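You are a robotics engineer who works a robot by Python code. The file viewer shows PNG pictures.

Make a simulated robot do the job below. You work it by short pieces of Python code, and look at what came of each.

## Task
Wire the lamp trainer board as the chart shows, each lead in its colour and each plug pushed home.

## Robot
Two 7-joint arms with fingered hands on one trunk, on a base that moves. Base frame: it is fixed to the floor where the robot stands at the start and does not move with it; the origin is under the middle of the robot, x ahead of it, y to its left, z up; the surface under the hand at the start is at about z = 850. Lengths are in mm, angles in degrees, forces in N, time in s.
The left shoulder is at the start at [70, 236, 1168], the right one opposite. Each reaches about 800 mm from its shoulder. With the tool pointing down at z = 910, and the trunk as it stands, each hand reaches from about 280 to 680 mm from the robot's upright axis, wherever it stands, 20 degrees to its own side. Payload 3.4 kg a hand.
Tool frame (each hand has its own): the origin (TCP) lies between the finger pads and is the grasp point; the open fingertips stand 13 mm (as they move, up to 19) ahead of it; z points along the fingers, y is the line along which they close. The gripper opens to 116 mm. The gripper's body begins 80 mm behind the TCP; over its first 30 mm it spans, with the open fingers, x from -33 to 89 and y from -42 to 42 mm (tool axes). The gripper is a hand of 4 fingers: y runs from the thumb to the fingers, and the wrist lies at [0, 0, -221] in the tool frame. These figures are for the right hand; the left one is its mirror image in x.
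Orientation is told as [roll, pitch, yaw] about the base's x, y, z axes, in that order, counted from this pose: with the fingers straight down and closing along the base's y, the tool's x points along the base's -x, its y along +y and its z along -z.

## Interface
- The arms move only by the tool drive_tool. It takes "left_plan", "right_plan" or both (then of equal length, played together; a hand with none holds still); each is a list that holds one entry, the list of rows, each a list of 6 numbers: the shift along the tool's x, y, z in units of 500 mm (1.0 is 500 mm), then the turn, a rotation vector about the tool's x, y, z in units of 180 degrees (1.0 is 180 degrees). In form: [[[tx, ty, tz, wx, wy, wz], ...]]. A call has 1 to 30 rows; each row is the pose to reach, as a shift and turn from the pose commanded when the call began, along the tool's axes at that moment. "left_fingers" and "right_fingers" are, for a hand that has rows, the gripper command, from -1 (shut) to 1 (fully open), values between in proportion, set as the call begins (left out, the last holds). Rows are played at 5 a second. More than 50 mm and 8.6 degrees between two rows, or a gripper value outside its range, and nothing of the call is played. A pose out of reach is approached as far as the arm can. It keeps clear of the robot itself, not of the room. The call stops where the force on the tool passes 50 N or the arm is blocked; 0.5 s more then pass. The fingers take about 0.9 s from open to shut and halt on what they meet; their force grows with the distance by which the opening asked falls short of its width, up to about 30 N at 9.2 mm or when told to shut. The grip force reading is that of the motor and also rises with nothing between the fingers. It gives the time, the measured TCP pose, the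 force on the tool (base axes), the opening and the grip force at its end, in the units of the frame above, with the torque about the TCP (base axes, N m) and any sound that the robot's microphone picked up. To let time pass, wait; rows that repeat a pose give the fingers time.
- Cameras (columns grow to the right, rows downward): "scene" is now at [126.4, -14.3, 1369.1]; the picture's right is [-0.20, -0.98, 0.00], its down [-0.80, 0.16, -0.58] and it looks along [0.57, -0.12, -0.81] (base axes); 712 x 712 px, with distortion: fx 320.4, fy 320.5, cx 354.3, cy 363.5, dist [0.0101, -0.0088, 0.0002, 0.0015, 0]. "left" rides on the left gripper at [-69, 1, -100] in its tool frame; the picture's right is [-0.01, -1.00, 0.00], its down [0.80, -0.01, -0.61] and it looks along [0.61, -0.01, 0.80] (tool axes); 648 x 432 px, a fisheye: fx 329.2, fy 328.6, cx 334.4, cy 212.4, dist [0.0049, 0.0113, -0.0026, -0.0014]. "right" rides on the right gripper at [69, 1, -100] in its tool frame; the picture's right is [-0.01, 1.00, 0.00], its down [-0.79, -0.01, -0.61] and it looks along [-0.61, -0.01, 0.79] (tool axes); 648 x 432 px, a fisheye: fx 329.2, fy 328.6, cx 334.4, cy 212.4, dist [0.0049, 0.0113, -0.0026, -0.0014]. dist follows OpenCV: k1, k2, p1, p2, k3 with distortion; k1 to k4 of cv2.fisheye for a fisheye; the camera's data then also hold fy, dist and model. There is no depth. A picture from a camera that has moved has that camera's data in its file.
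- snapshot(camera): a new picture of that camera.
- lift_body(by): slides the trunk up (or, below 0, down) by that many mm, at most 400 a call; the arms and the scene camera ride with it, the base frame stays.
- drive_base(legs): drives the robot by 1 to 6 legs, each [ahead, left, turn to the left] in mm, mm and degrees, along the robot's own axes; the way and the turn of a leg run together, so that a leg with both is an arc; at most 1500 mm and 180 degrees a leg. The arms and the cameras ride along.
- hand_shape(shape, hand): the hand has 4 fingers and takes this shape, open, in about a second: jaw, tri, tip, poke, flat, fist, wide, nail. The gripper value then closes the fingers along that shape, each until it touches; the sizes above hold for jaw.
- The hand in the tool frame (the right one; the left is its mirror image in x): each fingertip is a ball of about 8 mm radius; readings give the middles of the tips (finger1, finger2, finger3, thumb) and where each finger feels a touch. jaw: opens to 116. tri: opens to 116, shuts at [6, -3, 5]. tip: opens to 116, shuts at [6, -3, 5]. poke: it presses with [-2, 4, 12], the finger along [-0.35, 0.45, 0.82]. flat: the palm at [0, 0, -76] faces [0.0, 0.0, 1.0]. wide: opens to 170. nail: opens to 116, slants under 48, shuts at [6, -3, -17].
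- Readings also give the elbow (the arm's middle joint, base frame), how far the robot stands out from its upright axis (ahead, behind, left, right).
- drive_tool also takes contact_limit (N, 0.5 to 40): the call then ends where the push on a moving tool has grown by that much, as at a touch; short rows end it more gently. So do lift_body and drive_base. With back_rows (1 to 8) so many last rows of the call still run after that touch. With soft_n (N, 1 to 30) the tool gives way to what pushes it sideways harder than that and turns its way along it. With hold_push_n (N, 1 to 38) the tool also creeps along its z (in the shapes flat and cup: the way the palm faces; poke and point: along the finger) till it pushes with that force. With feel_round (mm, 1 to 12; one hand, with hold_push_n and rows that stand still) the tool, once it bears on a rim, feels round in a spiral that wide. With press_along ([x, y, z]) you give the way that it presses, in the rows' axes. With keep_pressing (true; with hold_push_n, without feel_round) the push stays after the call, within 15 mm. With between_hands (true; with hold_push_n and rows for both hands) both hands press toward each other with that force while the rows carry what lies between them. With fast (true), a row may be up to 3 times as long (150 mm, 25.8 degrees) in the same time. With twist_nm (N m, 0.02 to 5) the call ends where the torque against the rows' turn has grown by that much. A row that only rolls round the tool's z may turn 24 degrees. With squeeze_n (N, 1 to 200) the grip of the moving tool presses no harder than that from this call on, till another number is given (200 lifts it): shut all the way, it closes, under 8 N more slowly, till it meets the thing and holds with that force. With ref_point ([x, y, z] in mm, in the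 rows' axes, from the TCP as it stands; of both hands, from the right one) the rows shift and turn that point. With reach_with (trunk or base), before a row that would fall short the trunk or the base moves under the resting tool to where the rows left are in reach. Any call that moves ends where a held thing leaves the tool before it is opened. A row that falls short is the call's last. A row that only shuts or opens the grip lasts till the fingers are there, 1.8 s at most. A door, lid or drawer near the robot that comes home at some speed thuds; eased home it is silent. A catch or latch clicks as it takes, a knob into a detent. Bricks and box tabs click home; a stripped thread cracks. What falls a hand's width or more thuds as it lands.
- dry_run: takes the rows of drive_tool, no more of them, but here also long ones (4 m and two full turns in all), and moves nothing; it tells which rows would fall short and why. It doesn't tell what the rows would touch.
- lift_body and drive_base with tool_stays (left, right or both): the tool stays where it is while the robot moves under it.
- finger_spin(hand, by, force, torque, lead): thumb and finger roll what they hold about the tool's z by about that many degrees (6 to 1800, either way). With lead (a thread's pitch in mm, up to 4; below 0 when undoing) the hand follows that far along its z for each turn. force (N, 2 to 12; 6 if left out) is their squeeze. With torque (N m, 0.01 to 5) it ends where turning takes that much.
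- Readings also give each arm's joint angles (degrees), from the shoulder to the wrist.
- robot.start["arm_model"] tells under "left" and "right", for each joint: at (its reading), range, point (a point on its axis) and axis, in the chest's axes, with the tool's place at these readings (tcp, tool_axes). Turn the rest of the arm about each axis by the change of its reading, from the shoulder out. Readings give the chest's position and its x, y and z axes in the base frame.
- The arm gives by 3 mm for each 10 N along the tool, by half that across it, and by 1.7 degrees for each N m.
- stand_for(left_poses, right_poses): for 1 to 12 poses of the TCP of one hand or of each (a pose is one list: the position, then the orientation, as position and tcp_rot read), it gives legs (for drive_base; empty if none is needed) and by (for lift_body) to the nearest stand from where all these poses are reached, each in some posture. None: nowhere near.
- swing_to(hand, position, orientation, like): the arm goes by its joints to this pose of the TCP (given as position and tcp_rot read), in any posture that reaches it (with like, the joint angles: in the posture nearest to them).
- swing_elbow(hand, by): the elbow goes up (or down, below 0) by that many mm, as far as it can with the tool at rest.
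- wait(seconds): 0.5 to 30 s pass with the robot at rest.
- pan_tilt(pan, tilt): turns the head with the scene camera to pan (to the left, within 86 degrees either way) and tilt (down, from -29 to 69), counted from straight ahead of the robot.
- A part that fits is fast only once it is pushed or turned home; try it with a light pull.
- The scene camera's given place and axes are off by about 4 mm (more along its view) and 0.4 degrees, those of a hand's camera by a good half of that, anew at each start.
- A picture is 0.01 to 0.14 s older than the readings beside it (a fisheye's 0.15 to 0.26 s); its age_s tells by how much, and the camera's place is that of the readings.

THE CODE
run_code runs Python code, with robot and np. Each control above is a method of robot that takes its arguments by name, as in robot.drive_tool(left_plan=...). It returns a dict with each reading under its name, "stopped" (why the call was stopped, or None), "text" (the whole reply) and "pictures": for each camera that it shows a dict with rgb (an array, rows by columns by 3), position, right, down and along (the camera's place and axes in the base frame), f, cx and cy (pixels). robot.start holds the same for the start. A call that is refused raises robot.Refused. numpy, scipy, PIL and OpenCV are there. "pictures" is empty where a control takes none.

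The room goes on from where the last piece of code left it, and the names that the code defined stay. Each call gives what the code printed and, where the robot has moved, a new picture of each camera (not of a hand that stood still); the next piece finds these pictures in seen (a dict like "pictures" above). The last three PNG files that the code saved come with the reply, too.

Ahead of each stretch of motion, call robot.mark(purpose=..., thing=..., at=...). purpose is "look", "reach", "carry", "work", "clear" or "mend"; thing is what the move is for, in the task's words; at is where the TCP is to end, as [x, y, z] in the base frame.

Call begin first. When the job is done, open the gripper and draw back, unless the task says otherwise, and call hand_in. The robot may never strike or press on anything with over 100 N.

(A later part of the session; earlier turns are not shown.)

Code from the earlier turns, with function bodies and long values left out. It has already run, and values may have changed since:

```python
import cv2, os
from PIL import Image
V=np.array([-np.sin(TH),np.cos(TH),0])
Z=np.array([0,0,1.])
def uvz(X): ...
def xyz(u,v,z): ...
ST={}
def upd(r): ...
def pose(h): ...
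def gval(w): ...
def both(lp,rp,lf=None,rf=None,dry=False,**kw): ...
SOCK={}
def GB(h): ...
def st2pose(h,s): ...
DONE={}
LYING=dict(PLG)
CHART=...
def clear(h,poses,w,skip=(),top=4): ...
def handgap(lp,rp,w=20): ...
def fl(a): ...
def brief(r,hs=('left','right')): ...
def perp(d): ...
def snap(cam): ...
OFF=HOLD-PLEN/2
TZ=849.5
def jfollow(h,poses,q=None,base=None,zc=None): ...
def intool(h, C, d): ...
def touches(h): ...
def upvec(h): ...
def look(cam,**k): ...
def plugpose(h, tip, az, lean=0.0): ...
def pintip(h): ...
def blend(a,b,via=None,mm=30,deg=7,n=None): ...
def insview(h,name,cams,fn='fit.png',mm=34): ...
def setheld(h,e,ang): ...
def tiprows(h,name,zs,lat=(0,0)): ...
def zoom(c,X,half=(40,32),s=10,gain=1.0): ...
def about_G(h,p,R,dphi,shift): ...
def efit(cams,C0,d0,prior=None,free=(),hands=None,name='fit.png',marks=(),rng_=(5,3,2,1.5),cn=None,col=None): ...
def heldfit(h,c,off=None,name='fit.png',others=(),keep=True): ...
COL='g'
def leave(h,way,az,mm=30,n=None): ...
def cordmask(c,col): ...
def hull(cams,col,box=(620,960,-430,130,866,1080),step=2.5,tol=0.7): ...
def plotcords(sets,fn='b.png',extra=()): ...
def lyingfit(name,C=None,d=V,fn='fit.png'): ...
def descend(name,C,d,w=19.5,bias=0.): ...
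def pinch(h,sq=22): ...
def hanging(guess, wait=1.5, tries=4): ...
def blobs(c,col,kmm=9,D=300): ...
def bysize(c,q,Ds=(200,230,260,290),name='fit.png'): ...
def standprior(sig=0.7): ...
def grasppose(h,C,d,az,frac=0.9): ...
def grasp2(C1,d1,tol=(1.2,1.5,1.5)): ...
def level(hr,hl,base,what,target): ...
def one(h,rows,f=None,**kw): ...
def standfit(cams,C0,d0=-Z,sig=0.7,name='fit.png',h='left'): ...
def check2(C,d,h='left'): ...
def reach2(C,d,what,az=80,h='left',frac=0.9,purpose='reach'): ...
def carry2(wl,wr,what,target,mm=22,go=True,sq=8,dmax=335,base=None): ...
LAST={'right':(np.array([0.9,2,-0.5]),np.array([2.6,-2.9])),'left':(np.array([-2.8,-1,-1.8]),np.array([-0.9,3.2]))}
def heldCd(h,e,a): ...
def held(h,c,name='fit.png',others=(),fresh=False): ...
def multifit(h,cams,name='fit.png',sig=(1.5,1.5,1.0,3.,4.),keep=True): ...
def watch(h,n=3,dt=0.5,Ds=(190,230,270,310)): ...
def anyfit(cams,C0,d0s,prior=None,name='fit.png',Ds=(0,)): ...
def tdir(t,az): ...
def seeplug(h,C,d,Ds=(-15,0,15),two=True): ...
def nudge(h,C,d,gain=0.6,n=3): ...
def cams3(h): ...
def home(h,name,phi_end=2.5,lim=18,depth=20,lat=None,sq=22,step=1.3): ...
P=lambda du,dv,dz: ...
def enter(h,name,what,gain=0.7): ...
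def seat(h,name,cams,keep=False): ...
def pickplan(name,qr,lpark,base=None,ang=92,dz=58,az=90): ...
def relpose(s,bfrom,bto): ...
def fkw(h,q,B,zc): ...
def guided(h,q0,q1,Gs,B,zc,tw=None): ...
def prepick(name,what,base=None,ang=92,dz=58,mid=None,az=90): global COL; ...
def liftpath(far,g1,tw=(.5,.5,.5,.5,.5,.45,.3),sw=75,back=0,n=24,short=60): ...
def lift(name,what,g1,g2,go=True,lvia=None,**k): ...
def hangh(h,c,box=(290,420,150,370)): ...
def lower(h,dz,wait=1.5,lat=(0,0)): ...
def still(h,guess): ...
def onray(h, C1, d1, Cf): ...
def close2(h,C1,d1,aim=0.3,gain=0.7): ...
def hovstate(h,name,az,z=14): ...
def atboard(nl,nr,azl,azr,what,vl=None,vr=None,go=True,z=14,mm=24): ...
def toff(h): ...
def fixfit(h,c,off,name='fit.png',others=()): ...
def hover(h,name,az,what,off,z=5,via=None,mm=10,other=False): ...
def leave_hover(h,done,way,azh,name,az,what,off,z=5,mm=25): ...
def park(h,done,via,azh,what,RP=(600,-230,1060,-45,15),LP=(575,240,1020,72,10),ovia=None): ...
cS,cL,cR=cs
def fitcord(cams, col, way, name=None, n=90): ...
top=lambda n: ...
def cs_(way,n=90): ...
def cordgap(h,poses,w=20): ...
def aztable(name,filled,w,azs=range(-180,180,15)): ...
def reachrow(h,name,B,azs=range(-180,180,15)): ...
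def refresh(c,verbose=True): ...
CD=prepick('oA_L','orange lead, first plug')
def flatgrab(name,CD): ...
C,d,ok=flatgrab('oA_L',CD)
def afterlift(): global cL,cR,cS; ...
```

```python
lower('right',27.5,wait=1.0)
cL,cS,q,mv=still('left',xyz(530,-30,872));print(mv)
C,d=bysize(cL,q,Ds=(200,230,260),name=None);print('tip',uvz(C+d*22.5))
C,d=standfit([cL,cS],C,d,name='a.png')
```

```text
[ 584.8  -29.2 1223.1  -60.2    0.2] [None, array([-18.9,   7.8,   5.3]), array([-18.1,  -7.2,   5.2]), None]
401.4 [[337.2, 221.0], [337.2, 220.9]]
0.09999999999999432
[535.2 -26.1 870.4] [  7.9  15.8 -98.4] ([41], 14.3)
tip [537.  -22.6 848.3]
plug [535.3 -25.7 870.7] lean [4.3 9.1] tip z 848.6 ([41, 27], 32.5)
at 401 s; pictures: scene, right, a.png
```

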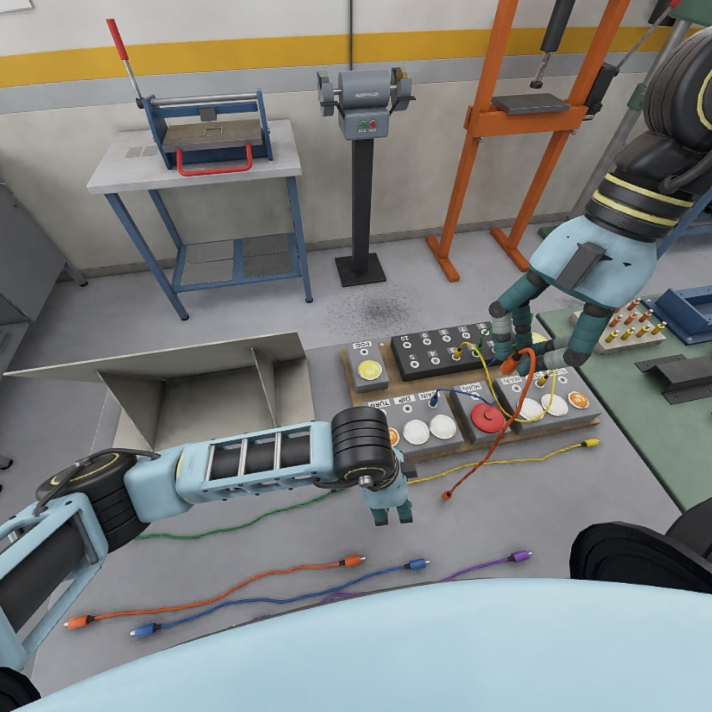

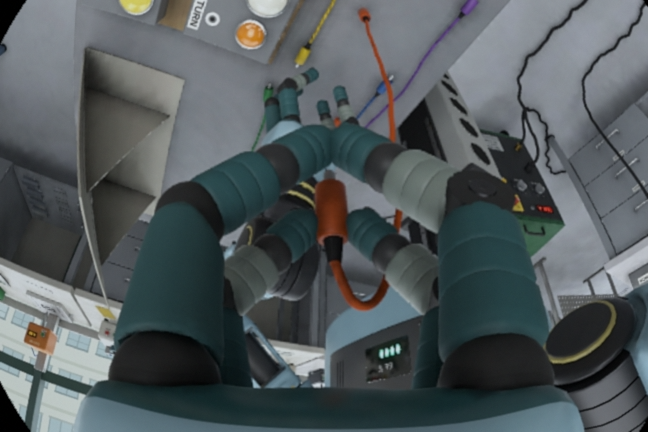

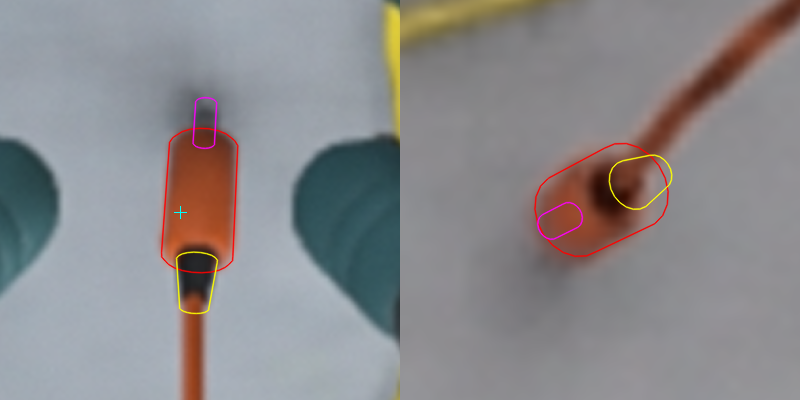

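```python
C2,d2=efit([cL,cS],C,tdir(4,0),prior=lambda C,d:np.r_[(d@V)*60,((C+d*22.5)[2]-TZ-0.3)/0.7],name='a.png');print(uvz(C2),uvz(d2*100),efit.info)
Cf,df=C2,d2
C1,d1=reach2(Cf,df,'orange lead, second plug',az=82,frac=0.8);print('on ray',intool('left',onray('left',C1,d1,Cf),d1)[0])
```

```text
[535.3 -25.6 870.9] [  7.4  14.3 -98.7] ([41, 27], 37.5)
7 [(14.4, 'table', 'Atip', 5), (17.4, 'yB_L', 'Atip', 2), (26.1, 'hlR', 'Afin', 4)]
stopped None clock 403.6 base [295.6 194.2 -16.2] chest z 1292.1
left [535.5 -25.3 877.1  81.8   7. ] F [-0.6  1.4  0.3] w 24.7 g 0.1 q [49.0, -15.3, -96.2, 80.8, -132.2, 81.4, 90.7] el [ 554.  330. 1122.] tips [[-18.4, 20.1, 4.8], [18.3, 21.0, 4.9], [19.0, -19.0, 4.9], [-19.2, -19.5, 4.6]]
  > right_touch: [-, [-19.0, 7.2, 4.8], [-18.6, -7.4, 4.9], -]
  > stops so far: 1
plug [534.1 -23.8 873.3] lean [4.  2.8] tip z 850.8 ([43], 10.2)
in hand [ 1.1  0.8 -1.9] [-3.8 -1.2] | by table height [-0.1  0.7 -0.9] | by size [ 1.3  0.7 -2. ] | by first view [-1.5 -0.6  0.3]
on ray [-1.2  0.8 -0.1]
at 404 s; pictures: scene, left, a.png, fit.png
```

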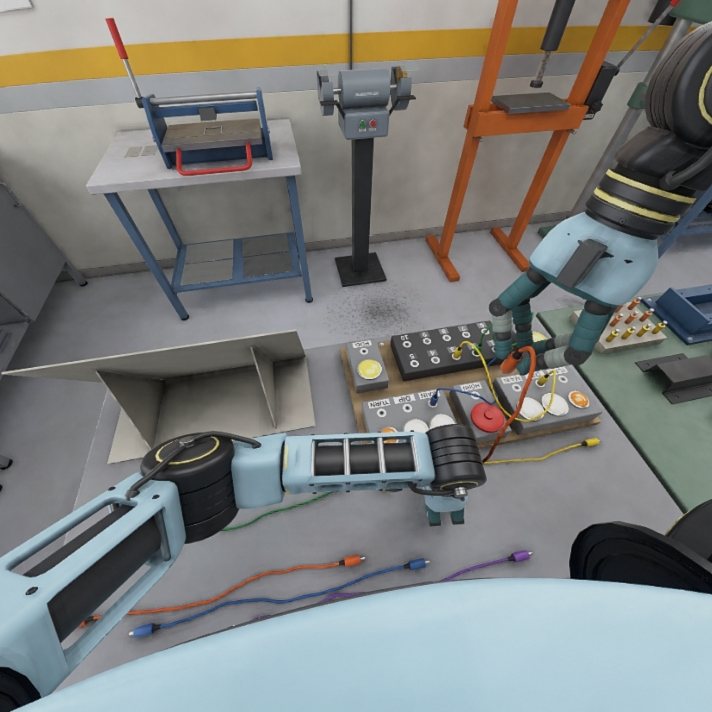

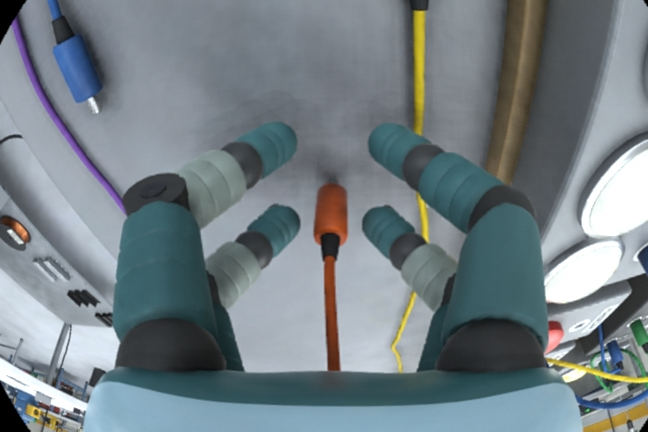

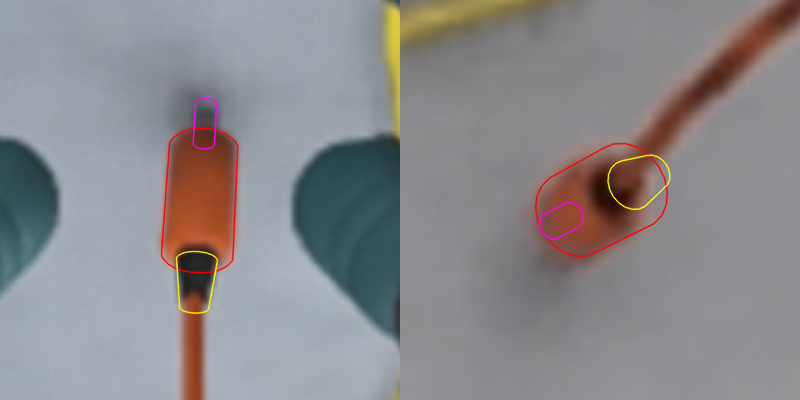

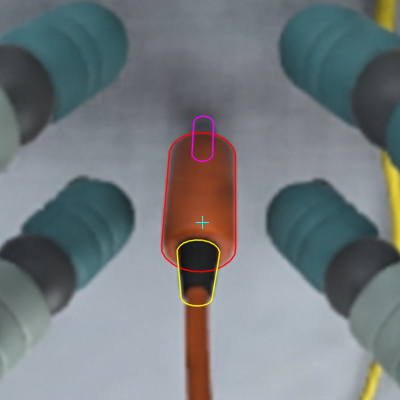

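```python
def close2(h,C1,d1,aim=0.,gain=0.7):
    e,a=intool(h,C1,d1);p,R=pose(h);sh=(C1-d1*(OFF+0.0)-upvec(h)*aim-(p+R@GB(h)))*gain
    r=one(h,[(p+sh,R)]*4,-1,squeeze_n=6)
    if ST[h+'_grasp_force']<4: r=upd(robot.wait(seconds=0.5))
    brief(r,[h]);LAST[h]=(np.array([0.3,e[1],e[2]*(1-gain)]),a);c=snap(h);held(h,c,name='a.png');return c
c=close2('left',C1,d1)
wl=[[540,10,950,84,3],[600,190,1090,88,0]]
wr=[[600,-45,1200,-50,-2],[650,-20,1120,-25,-5]]
carry2(wl,wr,'orange lead to 4 and RIGHT TURN','4',go=False,mm=25)
```

```text
stopped None clock 405.4 base [295.6 194.2 -16.2] chest z 1292.1
left [535.5 -25.2 880.6  81.8   7. ] F [ 0.4 -0.5 -0.1] w 2.5 g 6.2 q [49.2, -15.3, -96.1, 81.1, -132.2, 81.6, 90.8] el [ 559.  331. 1122.] tips [[-18.9, 6.4, 4.1], [19.5, 12.7, 5.0], [19.3, -12.4, 5.2], [-18.8, -5.4, 4.6]]
  > left_mean force: [0.08, -0.03, 0.18]
  > left_touch: [-, [19.3, 7.5, 4.8], [17.5, -7.1, 5.1], -]
  > right_mean force: [0.1, 0.08, -0.31]
  > right_touch: [-, [-18.6, 6.5, 4.5], [-18.2, -7.2, 5.4], -]
  > stops so far: 1
left held: off 0.9 [ 0.3  0.5 -0. ] [-6.   0.3] ([31], 14.4)
15 [333, 305, 280, 257, 238, 221, 207, 197, 191, 190, 193, 201, 211, 217, 217] (62, 'wrist', 'Btip', 2) [(47.3, 'hlR', 'Afin', 0), (49.3, 'table', 'Atip', 0)] [(156.4, 'plugRMAIN', 'Atip', 12), (187.2, 'chart', 'Bfin', 13)]
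end q [  58.   30.  -61.  132. -104.  102.   91.] elbow [ 588.  542. 1173.] maxerr 0.0 min margin 9 low elbow 1123
end q [ 118.   59. -117.  111.  -59.   89.  -19.] elbow [ 513. -265. 1358.] maxerr 0.0 min margin 15 low elbow 1340
every row is in reach
NOT MOVED
at 405 s; pictures: scene, left, a.png
```

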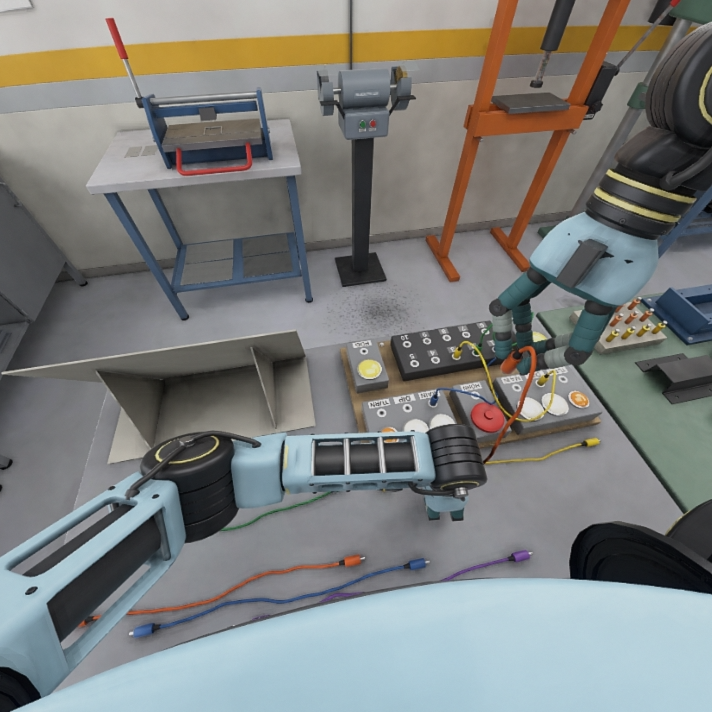

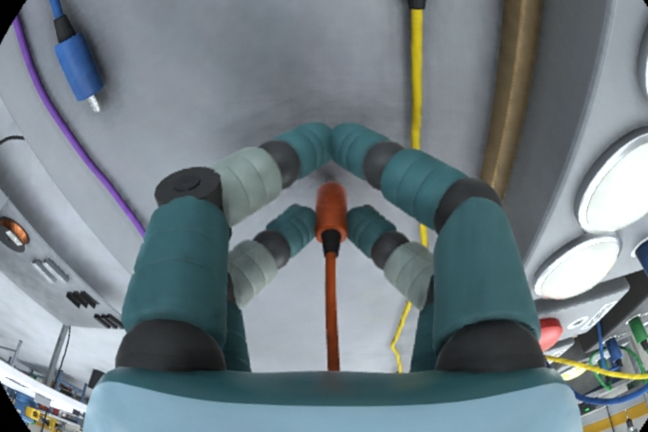

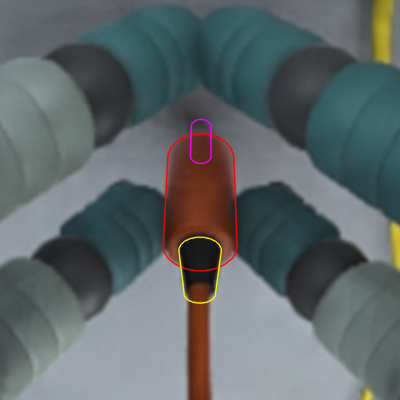

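```python
vl=[[540,15,950,84,4],[615,185,1075,88,4],[705,75,1020,90,6]]
vr=[[610,-50,1200,-45,-2],[725,-110,1110,0,-6],[808,-100,1020,20,-7]]
cs=atboard('RTURN','4',90,20,'orange lead to 4 and RIGHT TURN',vl=vl,vr=vr,go=False,mm=25)
print(cordgap('right',[st2pose('right',[814,-98,z,20,-5]) for z in(922,945,980)]),cordgap('left',[st2pose('left',[708,58,z,90,5]) for z in(922,945,980)]))
```

```text
[708.2  57.4 943.8  90.    7.5] [813.3 -98.4 944.   20.   -7.5]
24 [334, 307, 283, 264, 250, 242, 243, 252, 266, 284, 300, 312, 316, 309, 292, 268, 243, 220, 205, 198, 192, 188, 187, 187] (65, 'wrist', 'Btip', 1) [(30.2, 'hlR', 'Atip', 21), (30.4, 'lamp58', 'Btip', 21)] [(20.5, 'fuse', 'Atip', 21), (21.6, 'plug3', 'Bfin', 22)]
end q [  60.   -2.  -79.   77. -120.   86.   75.] elbow [ 606.  393. 1162.] maxerr 0.0 min margin 9 low elbow 1123
end q [  84.   19. -118.   37.  -70.   90.  -95.] elbow [ 629. -109. 1251.] maxerr 0.0 min margin 14 low elbow 1251
every row is in reach
NOT MOVED
{'y3': (19, 'Bfin'), 'b1': (93, 'Bfin'), 'g2': (55, 'Bfin')} {'y3': (209, 'Bfin'), 'b1': (98, 'Btip'), 'g2': (255, 'Bfin')}
at 405 s; pictures: scene
```

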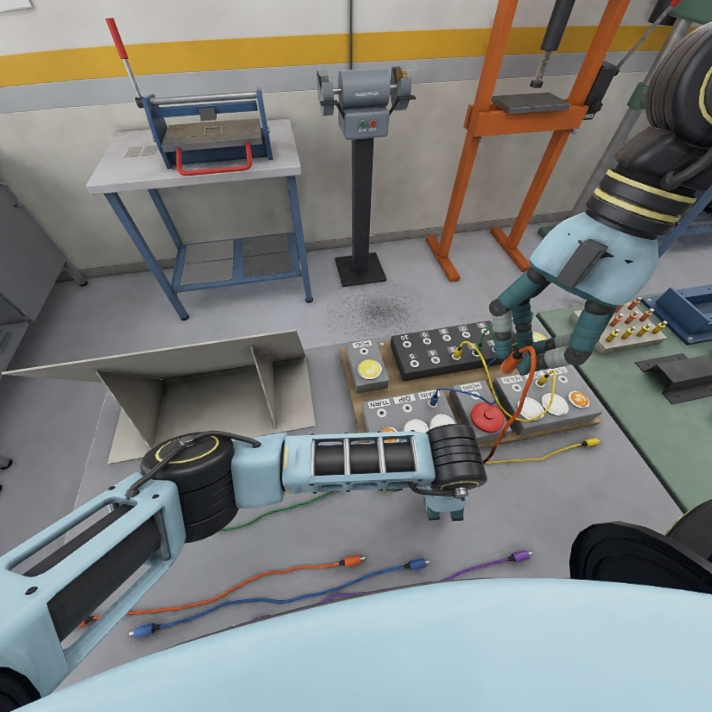

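```python
def armgap(h,poses):
    out=1e9
    for (q,e,el),(p,R) in zip(jfollow(h,poses),poses):
        w=uvz(p-221.4*R[:,2]);S=w+np.linspace(0,1,12)[:,None]*(el-w);out=min(out,np.linalg.norm(S[:,None]-CHART[None],axis=2).min()-50)
    return round(out)
print(armgap('left',[st2pose('left',s) for s in vl+[[708,58,920,90,5]]]))
cs=atboard('RTURN','4',90,20,'orange lead to 4 and RIGHT TURN',vl=vl,vr=vr,mm=25)
print(toff('left'),toff('right'))
```

```text
33
[708.2  57.4 943.8  90.    7.5] [813.3 -98.4 944.   20.   -7.5]
24 [334, 307, 283, 264, 250, 242, 243, 252, 266, 284, 300, 312, 316, 309, 292, 268, 243, 220, 205, 198, 192, 188, 187, 187] (65, 'wrist', 'Btip', 1) [(30.2, 'hlR', 'Atip', 21), (30.4, 'lamp58', 'Btip', 21)] [(20.5, 'fuse', 'Atip', 21), (21.6, 'plug3', 'Bfin', 22)]
end q [  60.   -2.  -79.   77. -120.   86.   75.] elbow [ 606.  393. 1162.] maxerr 0.0 min margin 9 low elbow 1123
end q [  84.   19. -118.   37.  -70.   90.  -95.] elbow [ 629. -109. 1251.] maxerr 0.0 min margin 14 low elbow 1251
every row is in reach
stopped None clock 411.5 base [295.6 194.2 -16.2] chest z 1291.1
left [713.   56.5 942.4  90.2   7.4] F [ 0.3 -1.1 -0.7] w 3.4 g 7.6 q [62.8, -1.5, -81.6, 76.4, -116.5, 84.3, 75.7] el [ 612.  395. 1168.] tips [[-18.9, 6.4, 4.1], [19.5, 12.7, 5.0], [19.3, -12.4, 5.2], [-18.8, -5.4, 4.6]]
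right [811.6 -99.1 942.5  20.   -7.4] F [1.5 0.2 0. ] w 3.2 g 7.8 q [84.2, 21.5, -115.9, 40.5, -72.7, 90.2, -93.3] el [ 624. -121. 1252.] tips [[19.3, 6.2, 2.9], [-19.2, 12.5, 5.3], [-19.3, -12.6, 5.1], [19.7, -5.8, 3.5]]
  > left_touch: [-, [18.5, 6.5, 4.6], [18.1, -6.8, 5.5], -]
  > right_touch: [-, [-19.4, 7.1, 5.2], [-18.5, -6.8, 4.5], -]
  > stops so far: 1
left reg ['RFOG'] [-1.1  0.2 -0.6] [0.01, 0.03, 0.0] res 0.0
right reg ['6', '7', '8', '9', '5', 'RTURN'] [-2.1 -0.5 -0.5] [-0.01, 0.04, -0.03] res 0.2
scene reg ['7', '4', '5', '10', 'RDIP', 'LMAIN', 'LTURN'] [ 0.4  0.2 -0.2] [0.02, -0.01, 0.04] res 0.1
left multi [ 1.2  0.5 -0.9] [-3.8 -0. ] ([31, 20], 38.8)
tip - socket [ 2.4  2.2 14.1] lean [-0.2  3.6]
right multi [ 0.6 -0.6  0.2] [ 8.9 -2.7] ([29, 0], 8.7)
tip - socket [-3.5  0.4 11.5] lean [0.4 3.3]
0.6999999999999993 0.05000000000000071
at 412 s; pictures: scene, right, left, a.png, b.png, s.png
```

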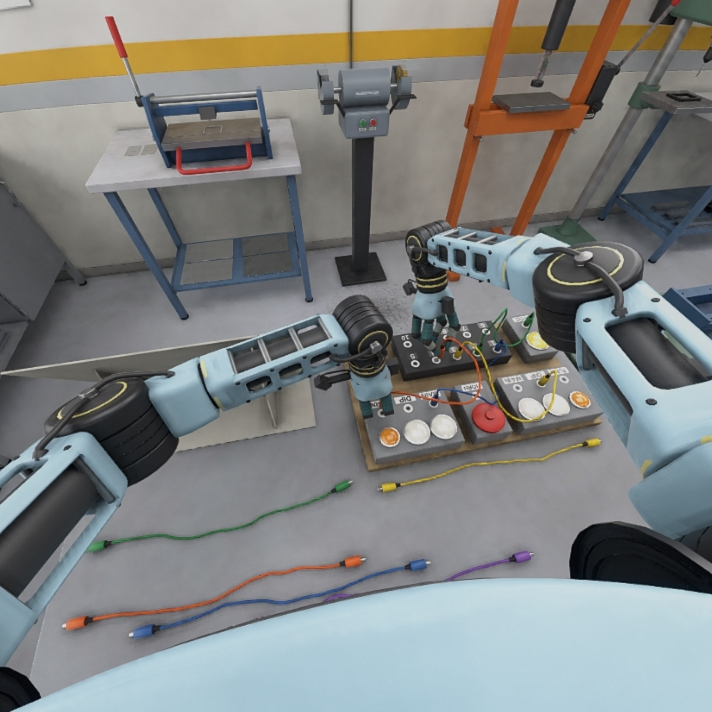

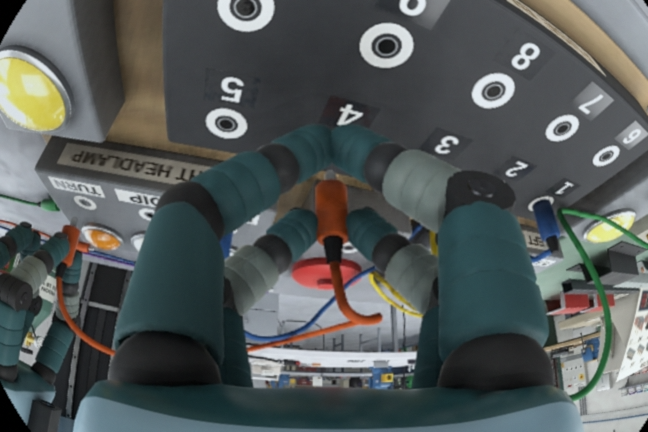

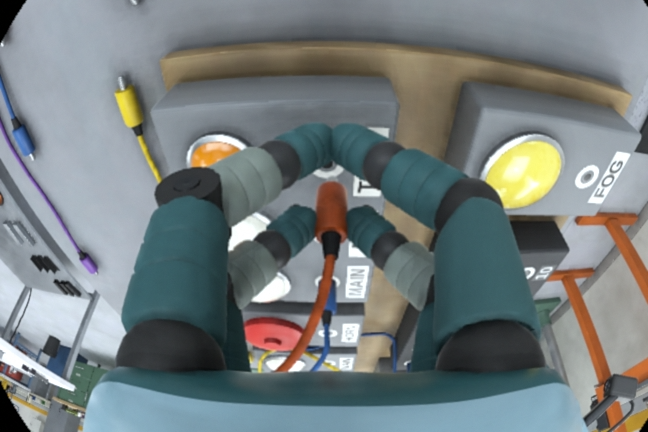

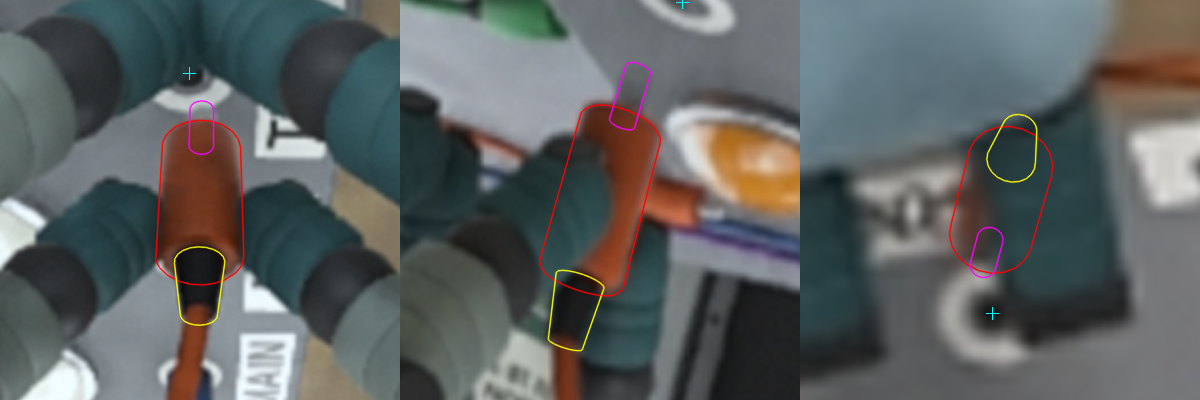

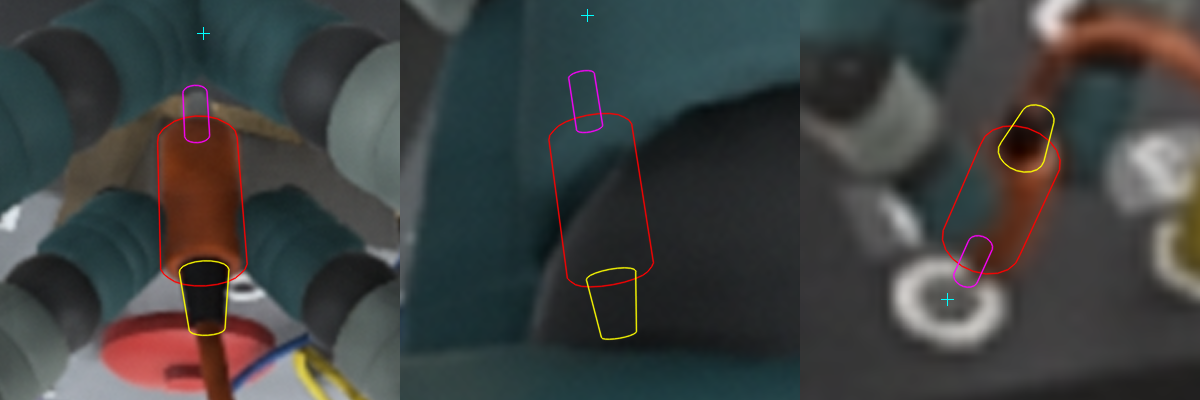

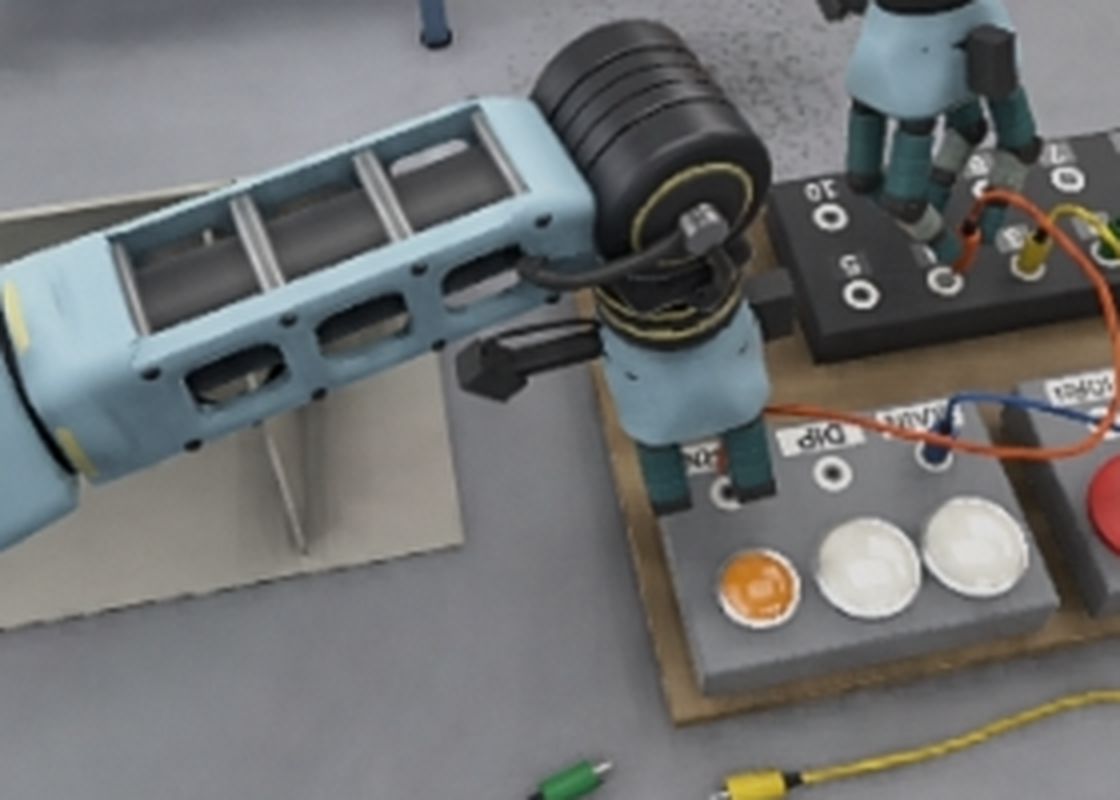

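```python
def hover2(nl,azl,nr,azr,what,offl=None,offr=None,z=5):
    tl=plugpose('left',xyz(*SOCK[nl])+Z*z,azl);tr=plugpose('right',xyz(*SOCK[nr])+Z*z,azr)
    lp=blend(pose('left'),tl,n=3)+[tl,tl];rp=blend(pose('right'),tr,n=3)+[tr,tr];print(clear('left',lp,14,top=2),clear('right',rp,14,top=2),handgap(lp,rp))
    robot.mark(purpose='carry',thing=what,at=fl(tl[0]));r=both(lp,rp);print(r['stopped'],toff('left'),toff('right'))
    cL=look('left');cR=look('right');cS=look('scene',verbose=False)
    for h,c,o,n,off,fn in(('left',cL,cR,nl,offl,'a.png'),('right',cR,cL,nr,offr,'b.png')):
        if off is None: multifit(h,[c,o],name=None)
        else: fixfit(h,c,off,None)
        insview(h,n,[c,o,cS],fn=fn)
    return cL,cR,cS
cL,cR,cS=cs;fixfit('right',cR,0.4,None)
cs=hover2('RTURN',90,'4',20,'orange plugs to RIGHT TURN and 4',offr=0.4)
```

```text
right fixed-depth fit [ 0.4 -0.6  0.3] [ 9.1 -2.7] ([29], 9.1)
[(17.9, 'hlR', 'Atip', 4), (21.8, 'lamp58', 'Btip', 4)] [(10.1, 'fuse', 'Atip', 4), (19.0, 'plug3', 'Bfin', 0)] (107, 'Bfin', 'Bfin', 0)
None 0.75 0.3999999999999986
left reg ['RFOG'] [-0.  -0.7  0.2] [-0.01, -0.01, -0.01] res 0.0
right reg ['6', '7', '8', '9', '5', '10', 'RTURN'] [-3.  -0.4 -0.9] [0.14, 0.01, 0.05] res 0.2
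left multi [ 1.5  0.5 -1.2] [-3.6  0.1] ([31, 24], 33.8)
tip - socket [0.4 0.5 5.9] lean [-0.1  0.3]
right fixed-depth fit [ 0.4 -0.6  0.2] [ 9.2 -2.8] ([29], 9.4)
tip - socket [-0.1  1.4  6.3] lean [ 0.  -0.1]
at 413 s; pictures: scene, right, left, a.png, b.png
```

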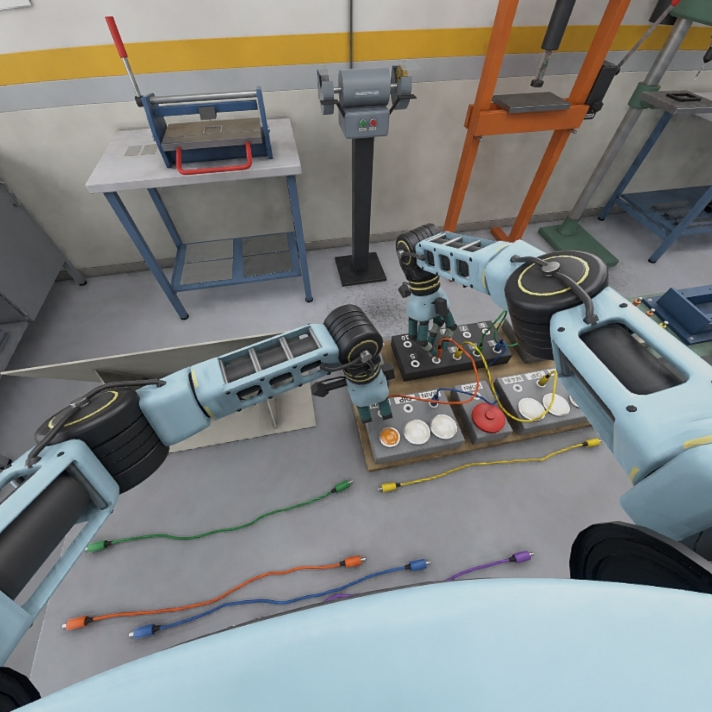

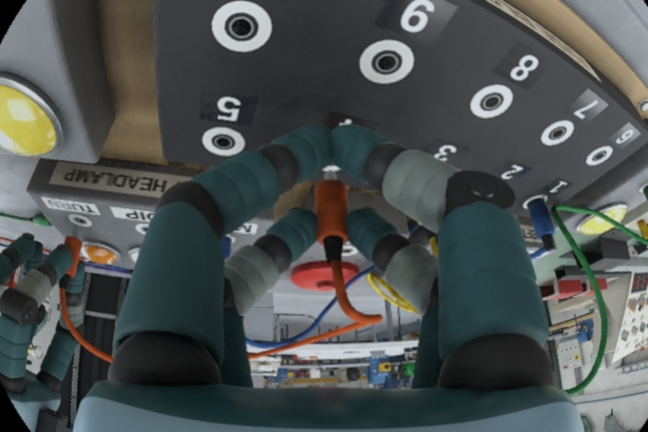

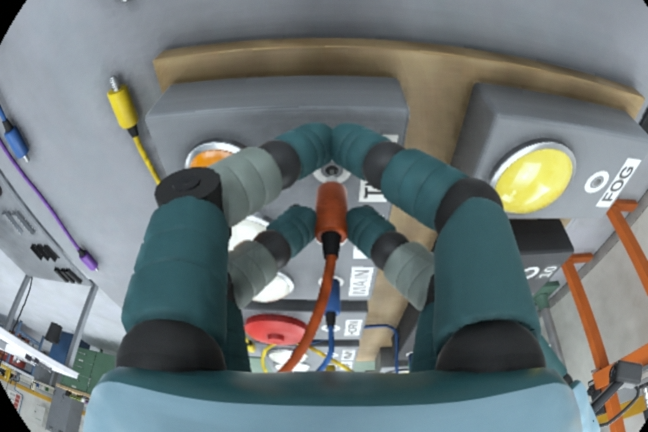

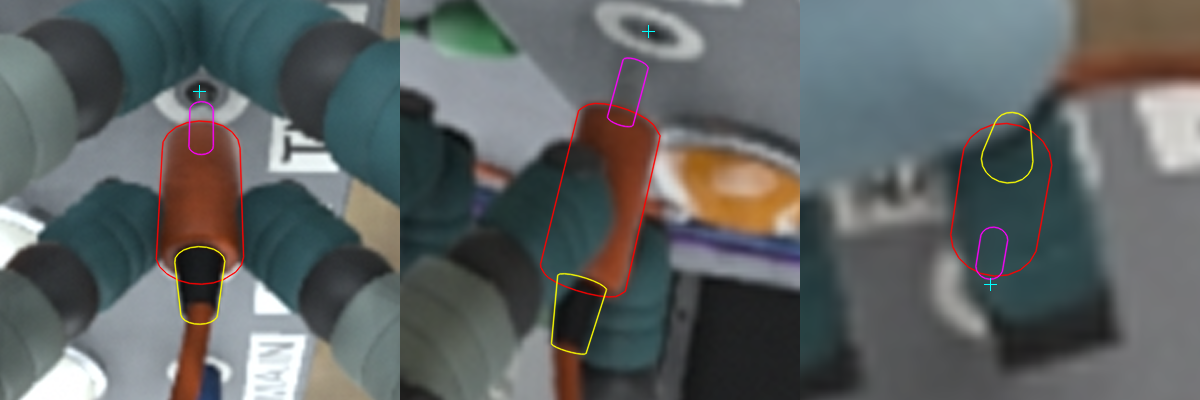

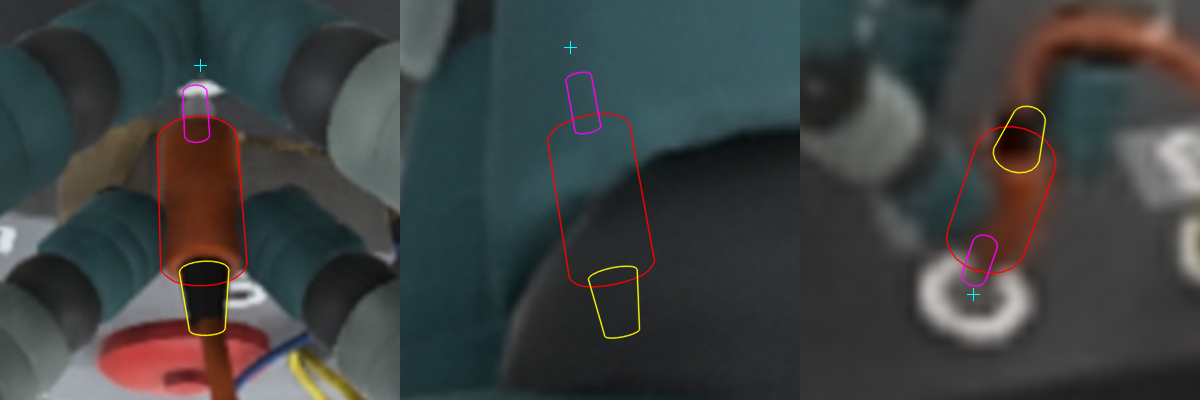

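```python
def insert(h,name,what,other=False,phi_end=3.0):
    c=enter(h,name,what);os.replace('a.png','b.png');cams=[c]+([look('left' if h=='right' else 'right',verbose=False)] if other else [])
    z_hand=uvz(pintip(h)[0]-xyz(*SOCK[name]))[2];lat,e=seat(h,name,cams);t=toff(h)
    if t is None or abs(t)>2.2 or (z_hand+e[2])/2>-1.4 or np.hypot(*e[:2])>2.2: print('NOT PUSHED');return False
    ok=home(h,name,phi_end=phi_end,lat=lat*0.6,depth=21);print('snap',ok);return ok
import os
ok=insert('left','RTURN','orange plug into RIGHT TURN',other=True)
```

```text
stopped None clock 415.0 base [295.6 194.2 -16.2] chest z 1291.1
left [710.4  55.7 925.3  90.2   3.7] F [0.1 0.2 3.6] w 3.4 g 7.7 q [60.1, 1.1, -82.1, 78.4, -118.0, 79.4, 75.1] el [ 603.  407. 1157.] tips [[-18.9, 6.4, 4.1], [19.3, 12.9, 4.4], [19.3, -12.4, 5.2], [-18.8, -5.4, 4.6]]
  > left_touch: [-, [18.7, 7.2, 5.0], [17.9, -6.9, 3.4], -]
  > right_touch: [-, [-18.6, 7.1, 4.7], [-18.8, -6.1, 5.0], -]
  > stops so far: 1
left reg ['RFOG'] [-0.7 -0.8 -0.1] [-0.0, 0.01, -0.02] res 0.0
tip - socket [-0.5 -0.5 -2. ]
left multi [ 1.4  0.5 -1.5] [-1.9 -0.2] ([29, 26], 43.0)
hold point to axis [0.5 0.7 0. ] tip [-0.3  0.3 -1.7]
stopped stopped in row 15 (left hand): the force on the tool changed by as much as was asked; the commanded pose now lies on the row's line, as far along as the tool got clock 418.5 base [295.6 194.2 -16.2] chest z 1290.7
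left [708.8  55.9 917.6  90.2   2.9] F [-0.7 -1.   5. ] w 4.3 g 21.6 q [59.2, 1.6, -82.6, 78.4, -118.7, 77.7, 74.9] el [ 602.  411. 1153.] tips [[-18.8, 4.9, 3.1], [19.2, 12.1, 4.6], [18.9, -11.3, 4.3], [-18.5, -4.6, 3.1]]
  > left_touch: [-, [18.4, 6.9, 4.2], [17.5, -6.9, 3.9], -]
  > right_touch: [-, [-18.9, 7.2, 5.6], [-18.3, -6.8, 5.1], -]
  > heard: snap
  > stops so far: 1
  > stopped in row 15 (left hand): the force on the tool changed by as much as was asked; the commanded pose now lies on the row's line, as far along as the tool got
left reg ['RFOG'] [-0.8 -0.1 -0.4] [0.01, 0.02, -0.0] res 0.0
G over face 16.90275450753836
snap True
at 419 s; pictures: scene, left, b.png, fit.png, a.png
```

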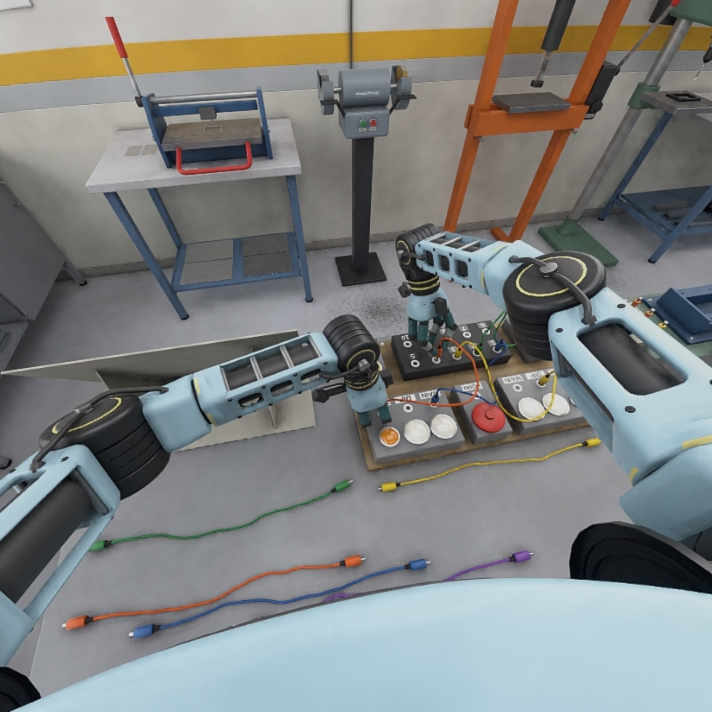

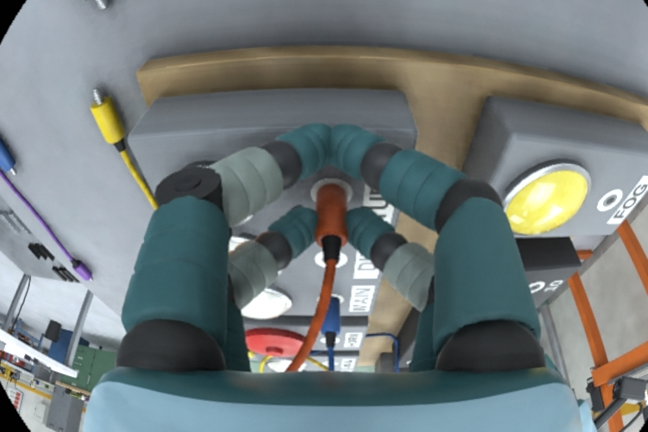

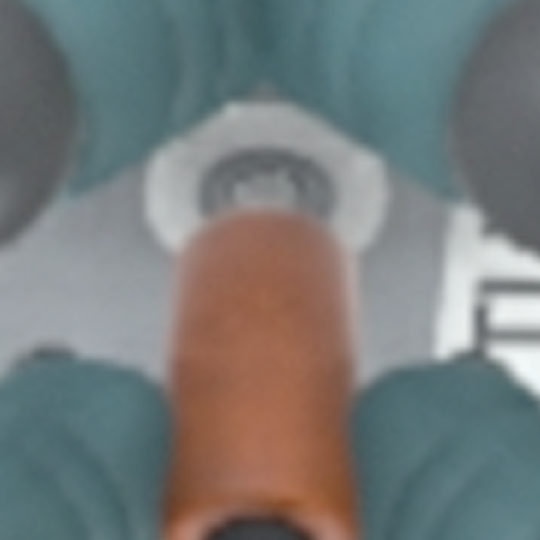

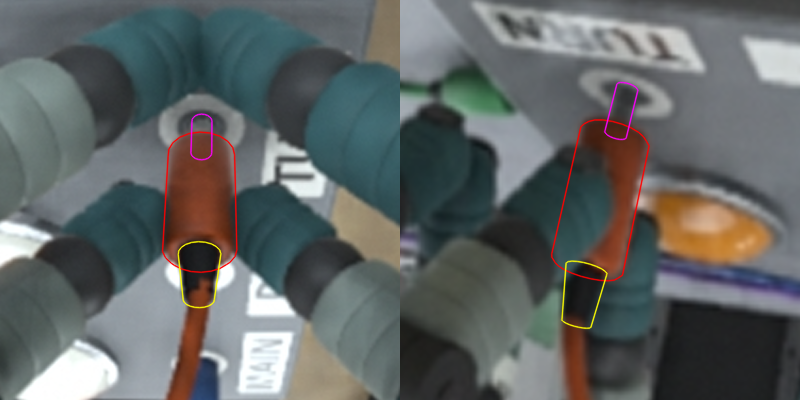

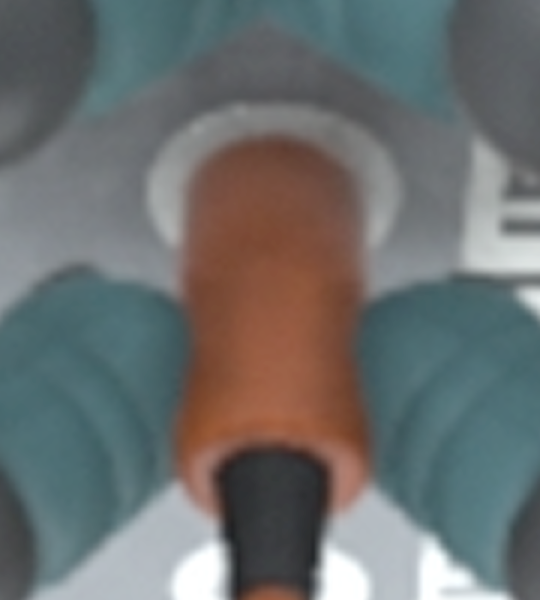

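```python
def release(h,done,way,azh,what,w=25,mm=28):
    DONE[done]=COL;snap(h);a=leave(h,way,azh,mm=mm);o='left' if h=='right' else 'right';cl=clear(h,a[2:],w,top=3);hg=handgap(*((a,[pose(o)]*len(a)) if h=='left' else ([pose(o)]*len(a),a)))
    t=(both(a,None,dry=True) if h=='left' else both(None,a,dry=True)).split('\n')[0];ag=armgap(h,a);print(len(a),cl,hg,ag,cordgap(h,a[2:]),t)
    if not t.startswith('every') or cl[0][0]<1 or ag<12 or hg[0]<15: print('NOT MOVED');return
    robot.mark(purpose='clear',thing=what,at=fl(a[-1][0]));r=one(h,a,gval(w));brief(r,[h]);return True
if release('left','RTURN',[[660,110,1000,118,0]],90,'orange plug in RIGHT TURN'):
    cs=[look('right'),look('left'),look('scene',verbose=False)];multifit('right',cs[:2],name=None,keep=False);fixfit('right',cs[0],0.5,None);insview('right','4',cs)
```

```text
8 [(12.5, 'plugRTURN', 'Btip', 0), (20.9, 'chart', 'wrist', 0), (29.2, 'lamp58', 'Btip', 0)] (107, 'Bfin', 'Bfin', 0) 29 {'y3': (226, 'Bfin'), 'b1': (113, 'Btip'), 'g2': (271, 'Btip')} every row is in reach
stopped None clock 420.7 base [295.6 194.2 -16.2] chest z 1290.8
left [660.4 109.  998.7 117.6   0.8] F [ 1.  -0.5 -0.9] w 25.7 g 0.1 q [58.6, 15.0, -77.6, 112.4, -124.4, 91.2, 117.6] el [ 598.  475. 1155.] tips [[-19.2, 19.7, 3.8], [19.0, 20.2, 3.3], [19.2, -20.7, 4.1], [-18.8, -20.9, 5.5]]
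  > right_touch: [-, [-19.0, 6.9, 5.2], [-18.9, -7.6, 4.7], -]
  > stops so far: 1
right reg ['6', '7', '8', '9', '5', '10'] [-1.9 -1.2 -0.9] [-0.01, 0.02, 0.03] res 0.2
left reg ['4', 'RDIP', 'HORN'] [ 0.1  1.2 -0.5] [0.04, -0.01, -0.05] res 0.1
right multi [ 1.3 -0.6 -0.5] [ 7.1 -2.7] ([28, 16], 26.5)
right fixed-depth fit [ 0.5 -0.6  0.1] [ 8.9 -2.7] ([28], 7.0)
tip - socket [-0.1  1.2  6.9] lean [-0.4 -0.4]
at 421 s; pictures: scene, left, fit.png
```

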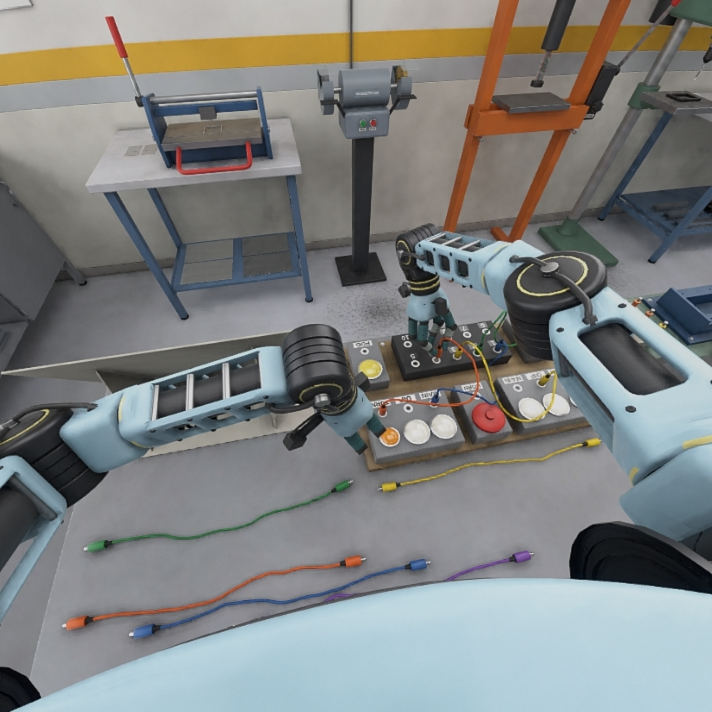

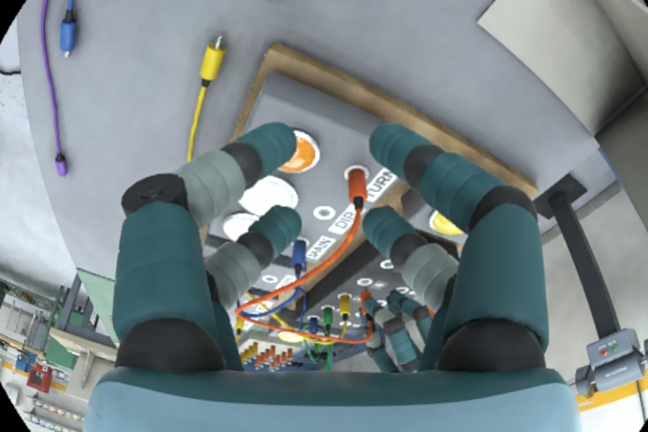

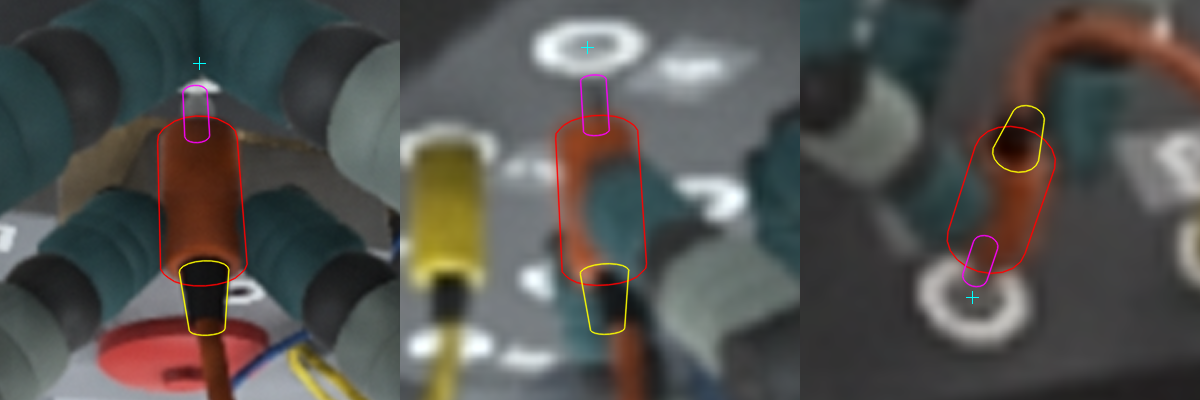

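```python
ok=insert('right','4','orange plug into socket 4',other=True)
cL=look('left',verbose=False);Image.fromarray(zoom(cL,xyz(*SOCK['4'])+Z*10,(40,30),8,1.3)).save('fit.png')
```

```text
stopped stopped in row 9 (right hand): the force on the tool changed by as much as was asked; the commanded pose now lies on the row's line, as far along as the tool got clock 423.4 base [295.6 194.2 -16.2] chest z 1290.7
right [816.8 -96.3 926.3  20.5  -9.4] F [ 0.2 -0.3  2. ] w 3.2 g 8.0 q [80.0, 13.5, -117.0, 27.8, -74.1, 91.6, -96.6] el [ 629.  -82. 1232.] tips [[19.3, 6.2, 2.9], [-19.2, 12.5, 5.3], [-19.3, -12.6, 5.1], [19.7, -5.8, 3.5]]
  > right_touch: [-, [-19.3, 6.7, 5.6], [-17.7, -6.9, 5.2], -]
  > stops so far: 1
  > stopped in row 9 (right hand): the force on the tool changed by as much as was asked; the commanded pose now lies on the row's line, as far along as the tool got
right reg ['6', '7', '8', '9', '10'] [-3.5 -0.7  0.2] [-0.04, 0.01, 0.02] res 0.3
tip - socket [ 0.7  1.4 -3.1]
right multi [ 1.3 -0.6 -0.8] [ 8.2 -1.4] ([32, 17], 32.0)
hold point to axis [-1.7 -2.   0. ] tip [ 1.4  1.  -2.4]
stopped stopped in row 16 (right hand): the force on the tool changed by as much as was asked; the commanded pose now lies on the row's line, as far along as the tool got clock 427.0 base [295.6 194.2 -16.2] chest z 1289.9
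right [814.3 -98.3 919.6  20.4   2.5] F [-0.5  1.3  5. ] w 3.6 g 22.3 q [86.7, 30.6, -116.9, 58.9, -78.7, 76.8, -83.6] el [ 610. -157. 1266.] tips [[19.6, 4.9, 3.0], [-19.1, 11.1, 4.1], [-18.9, -11.6, 4.4], [19.0, -3.9, 3.5]]
  > right_touch: [-, [-19.0, 7.4, 3.9], [-19.1, -6.9, 4.8], -]
  > heard: snap
  > stops so far: 1
  > stopped in row 16 (right hand): the force on the tool changed by as much as was asked; the commanded pose now lies on the row's line, as far along as the tool got
right reg ['6', '7', '8', '9', '10'] [-1.3 -0.7 -0.7] [-0.01, 0.01, 0.06] res 0.3
G over face 18.429176999448373
snap True
at 427 s; pictures: scene, right, b.png, a.png, fit.png
```

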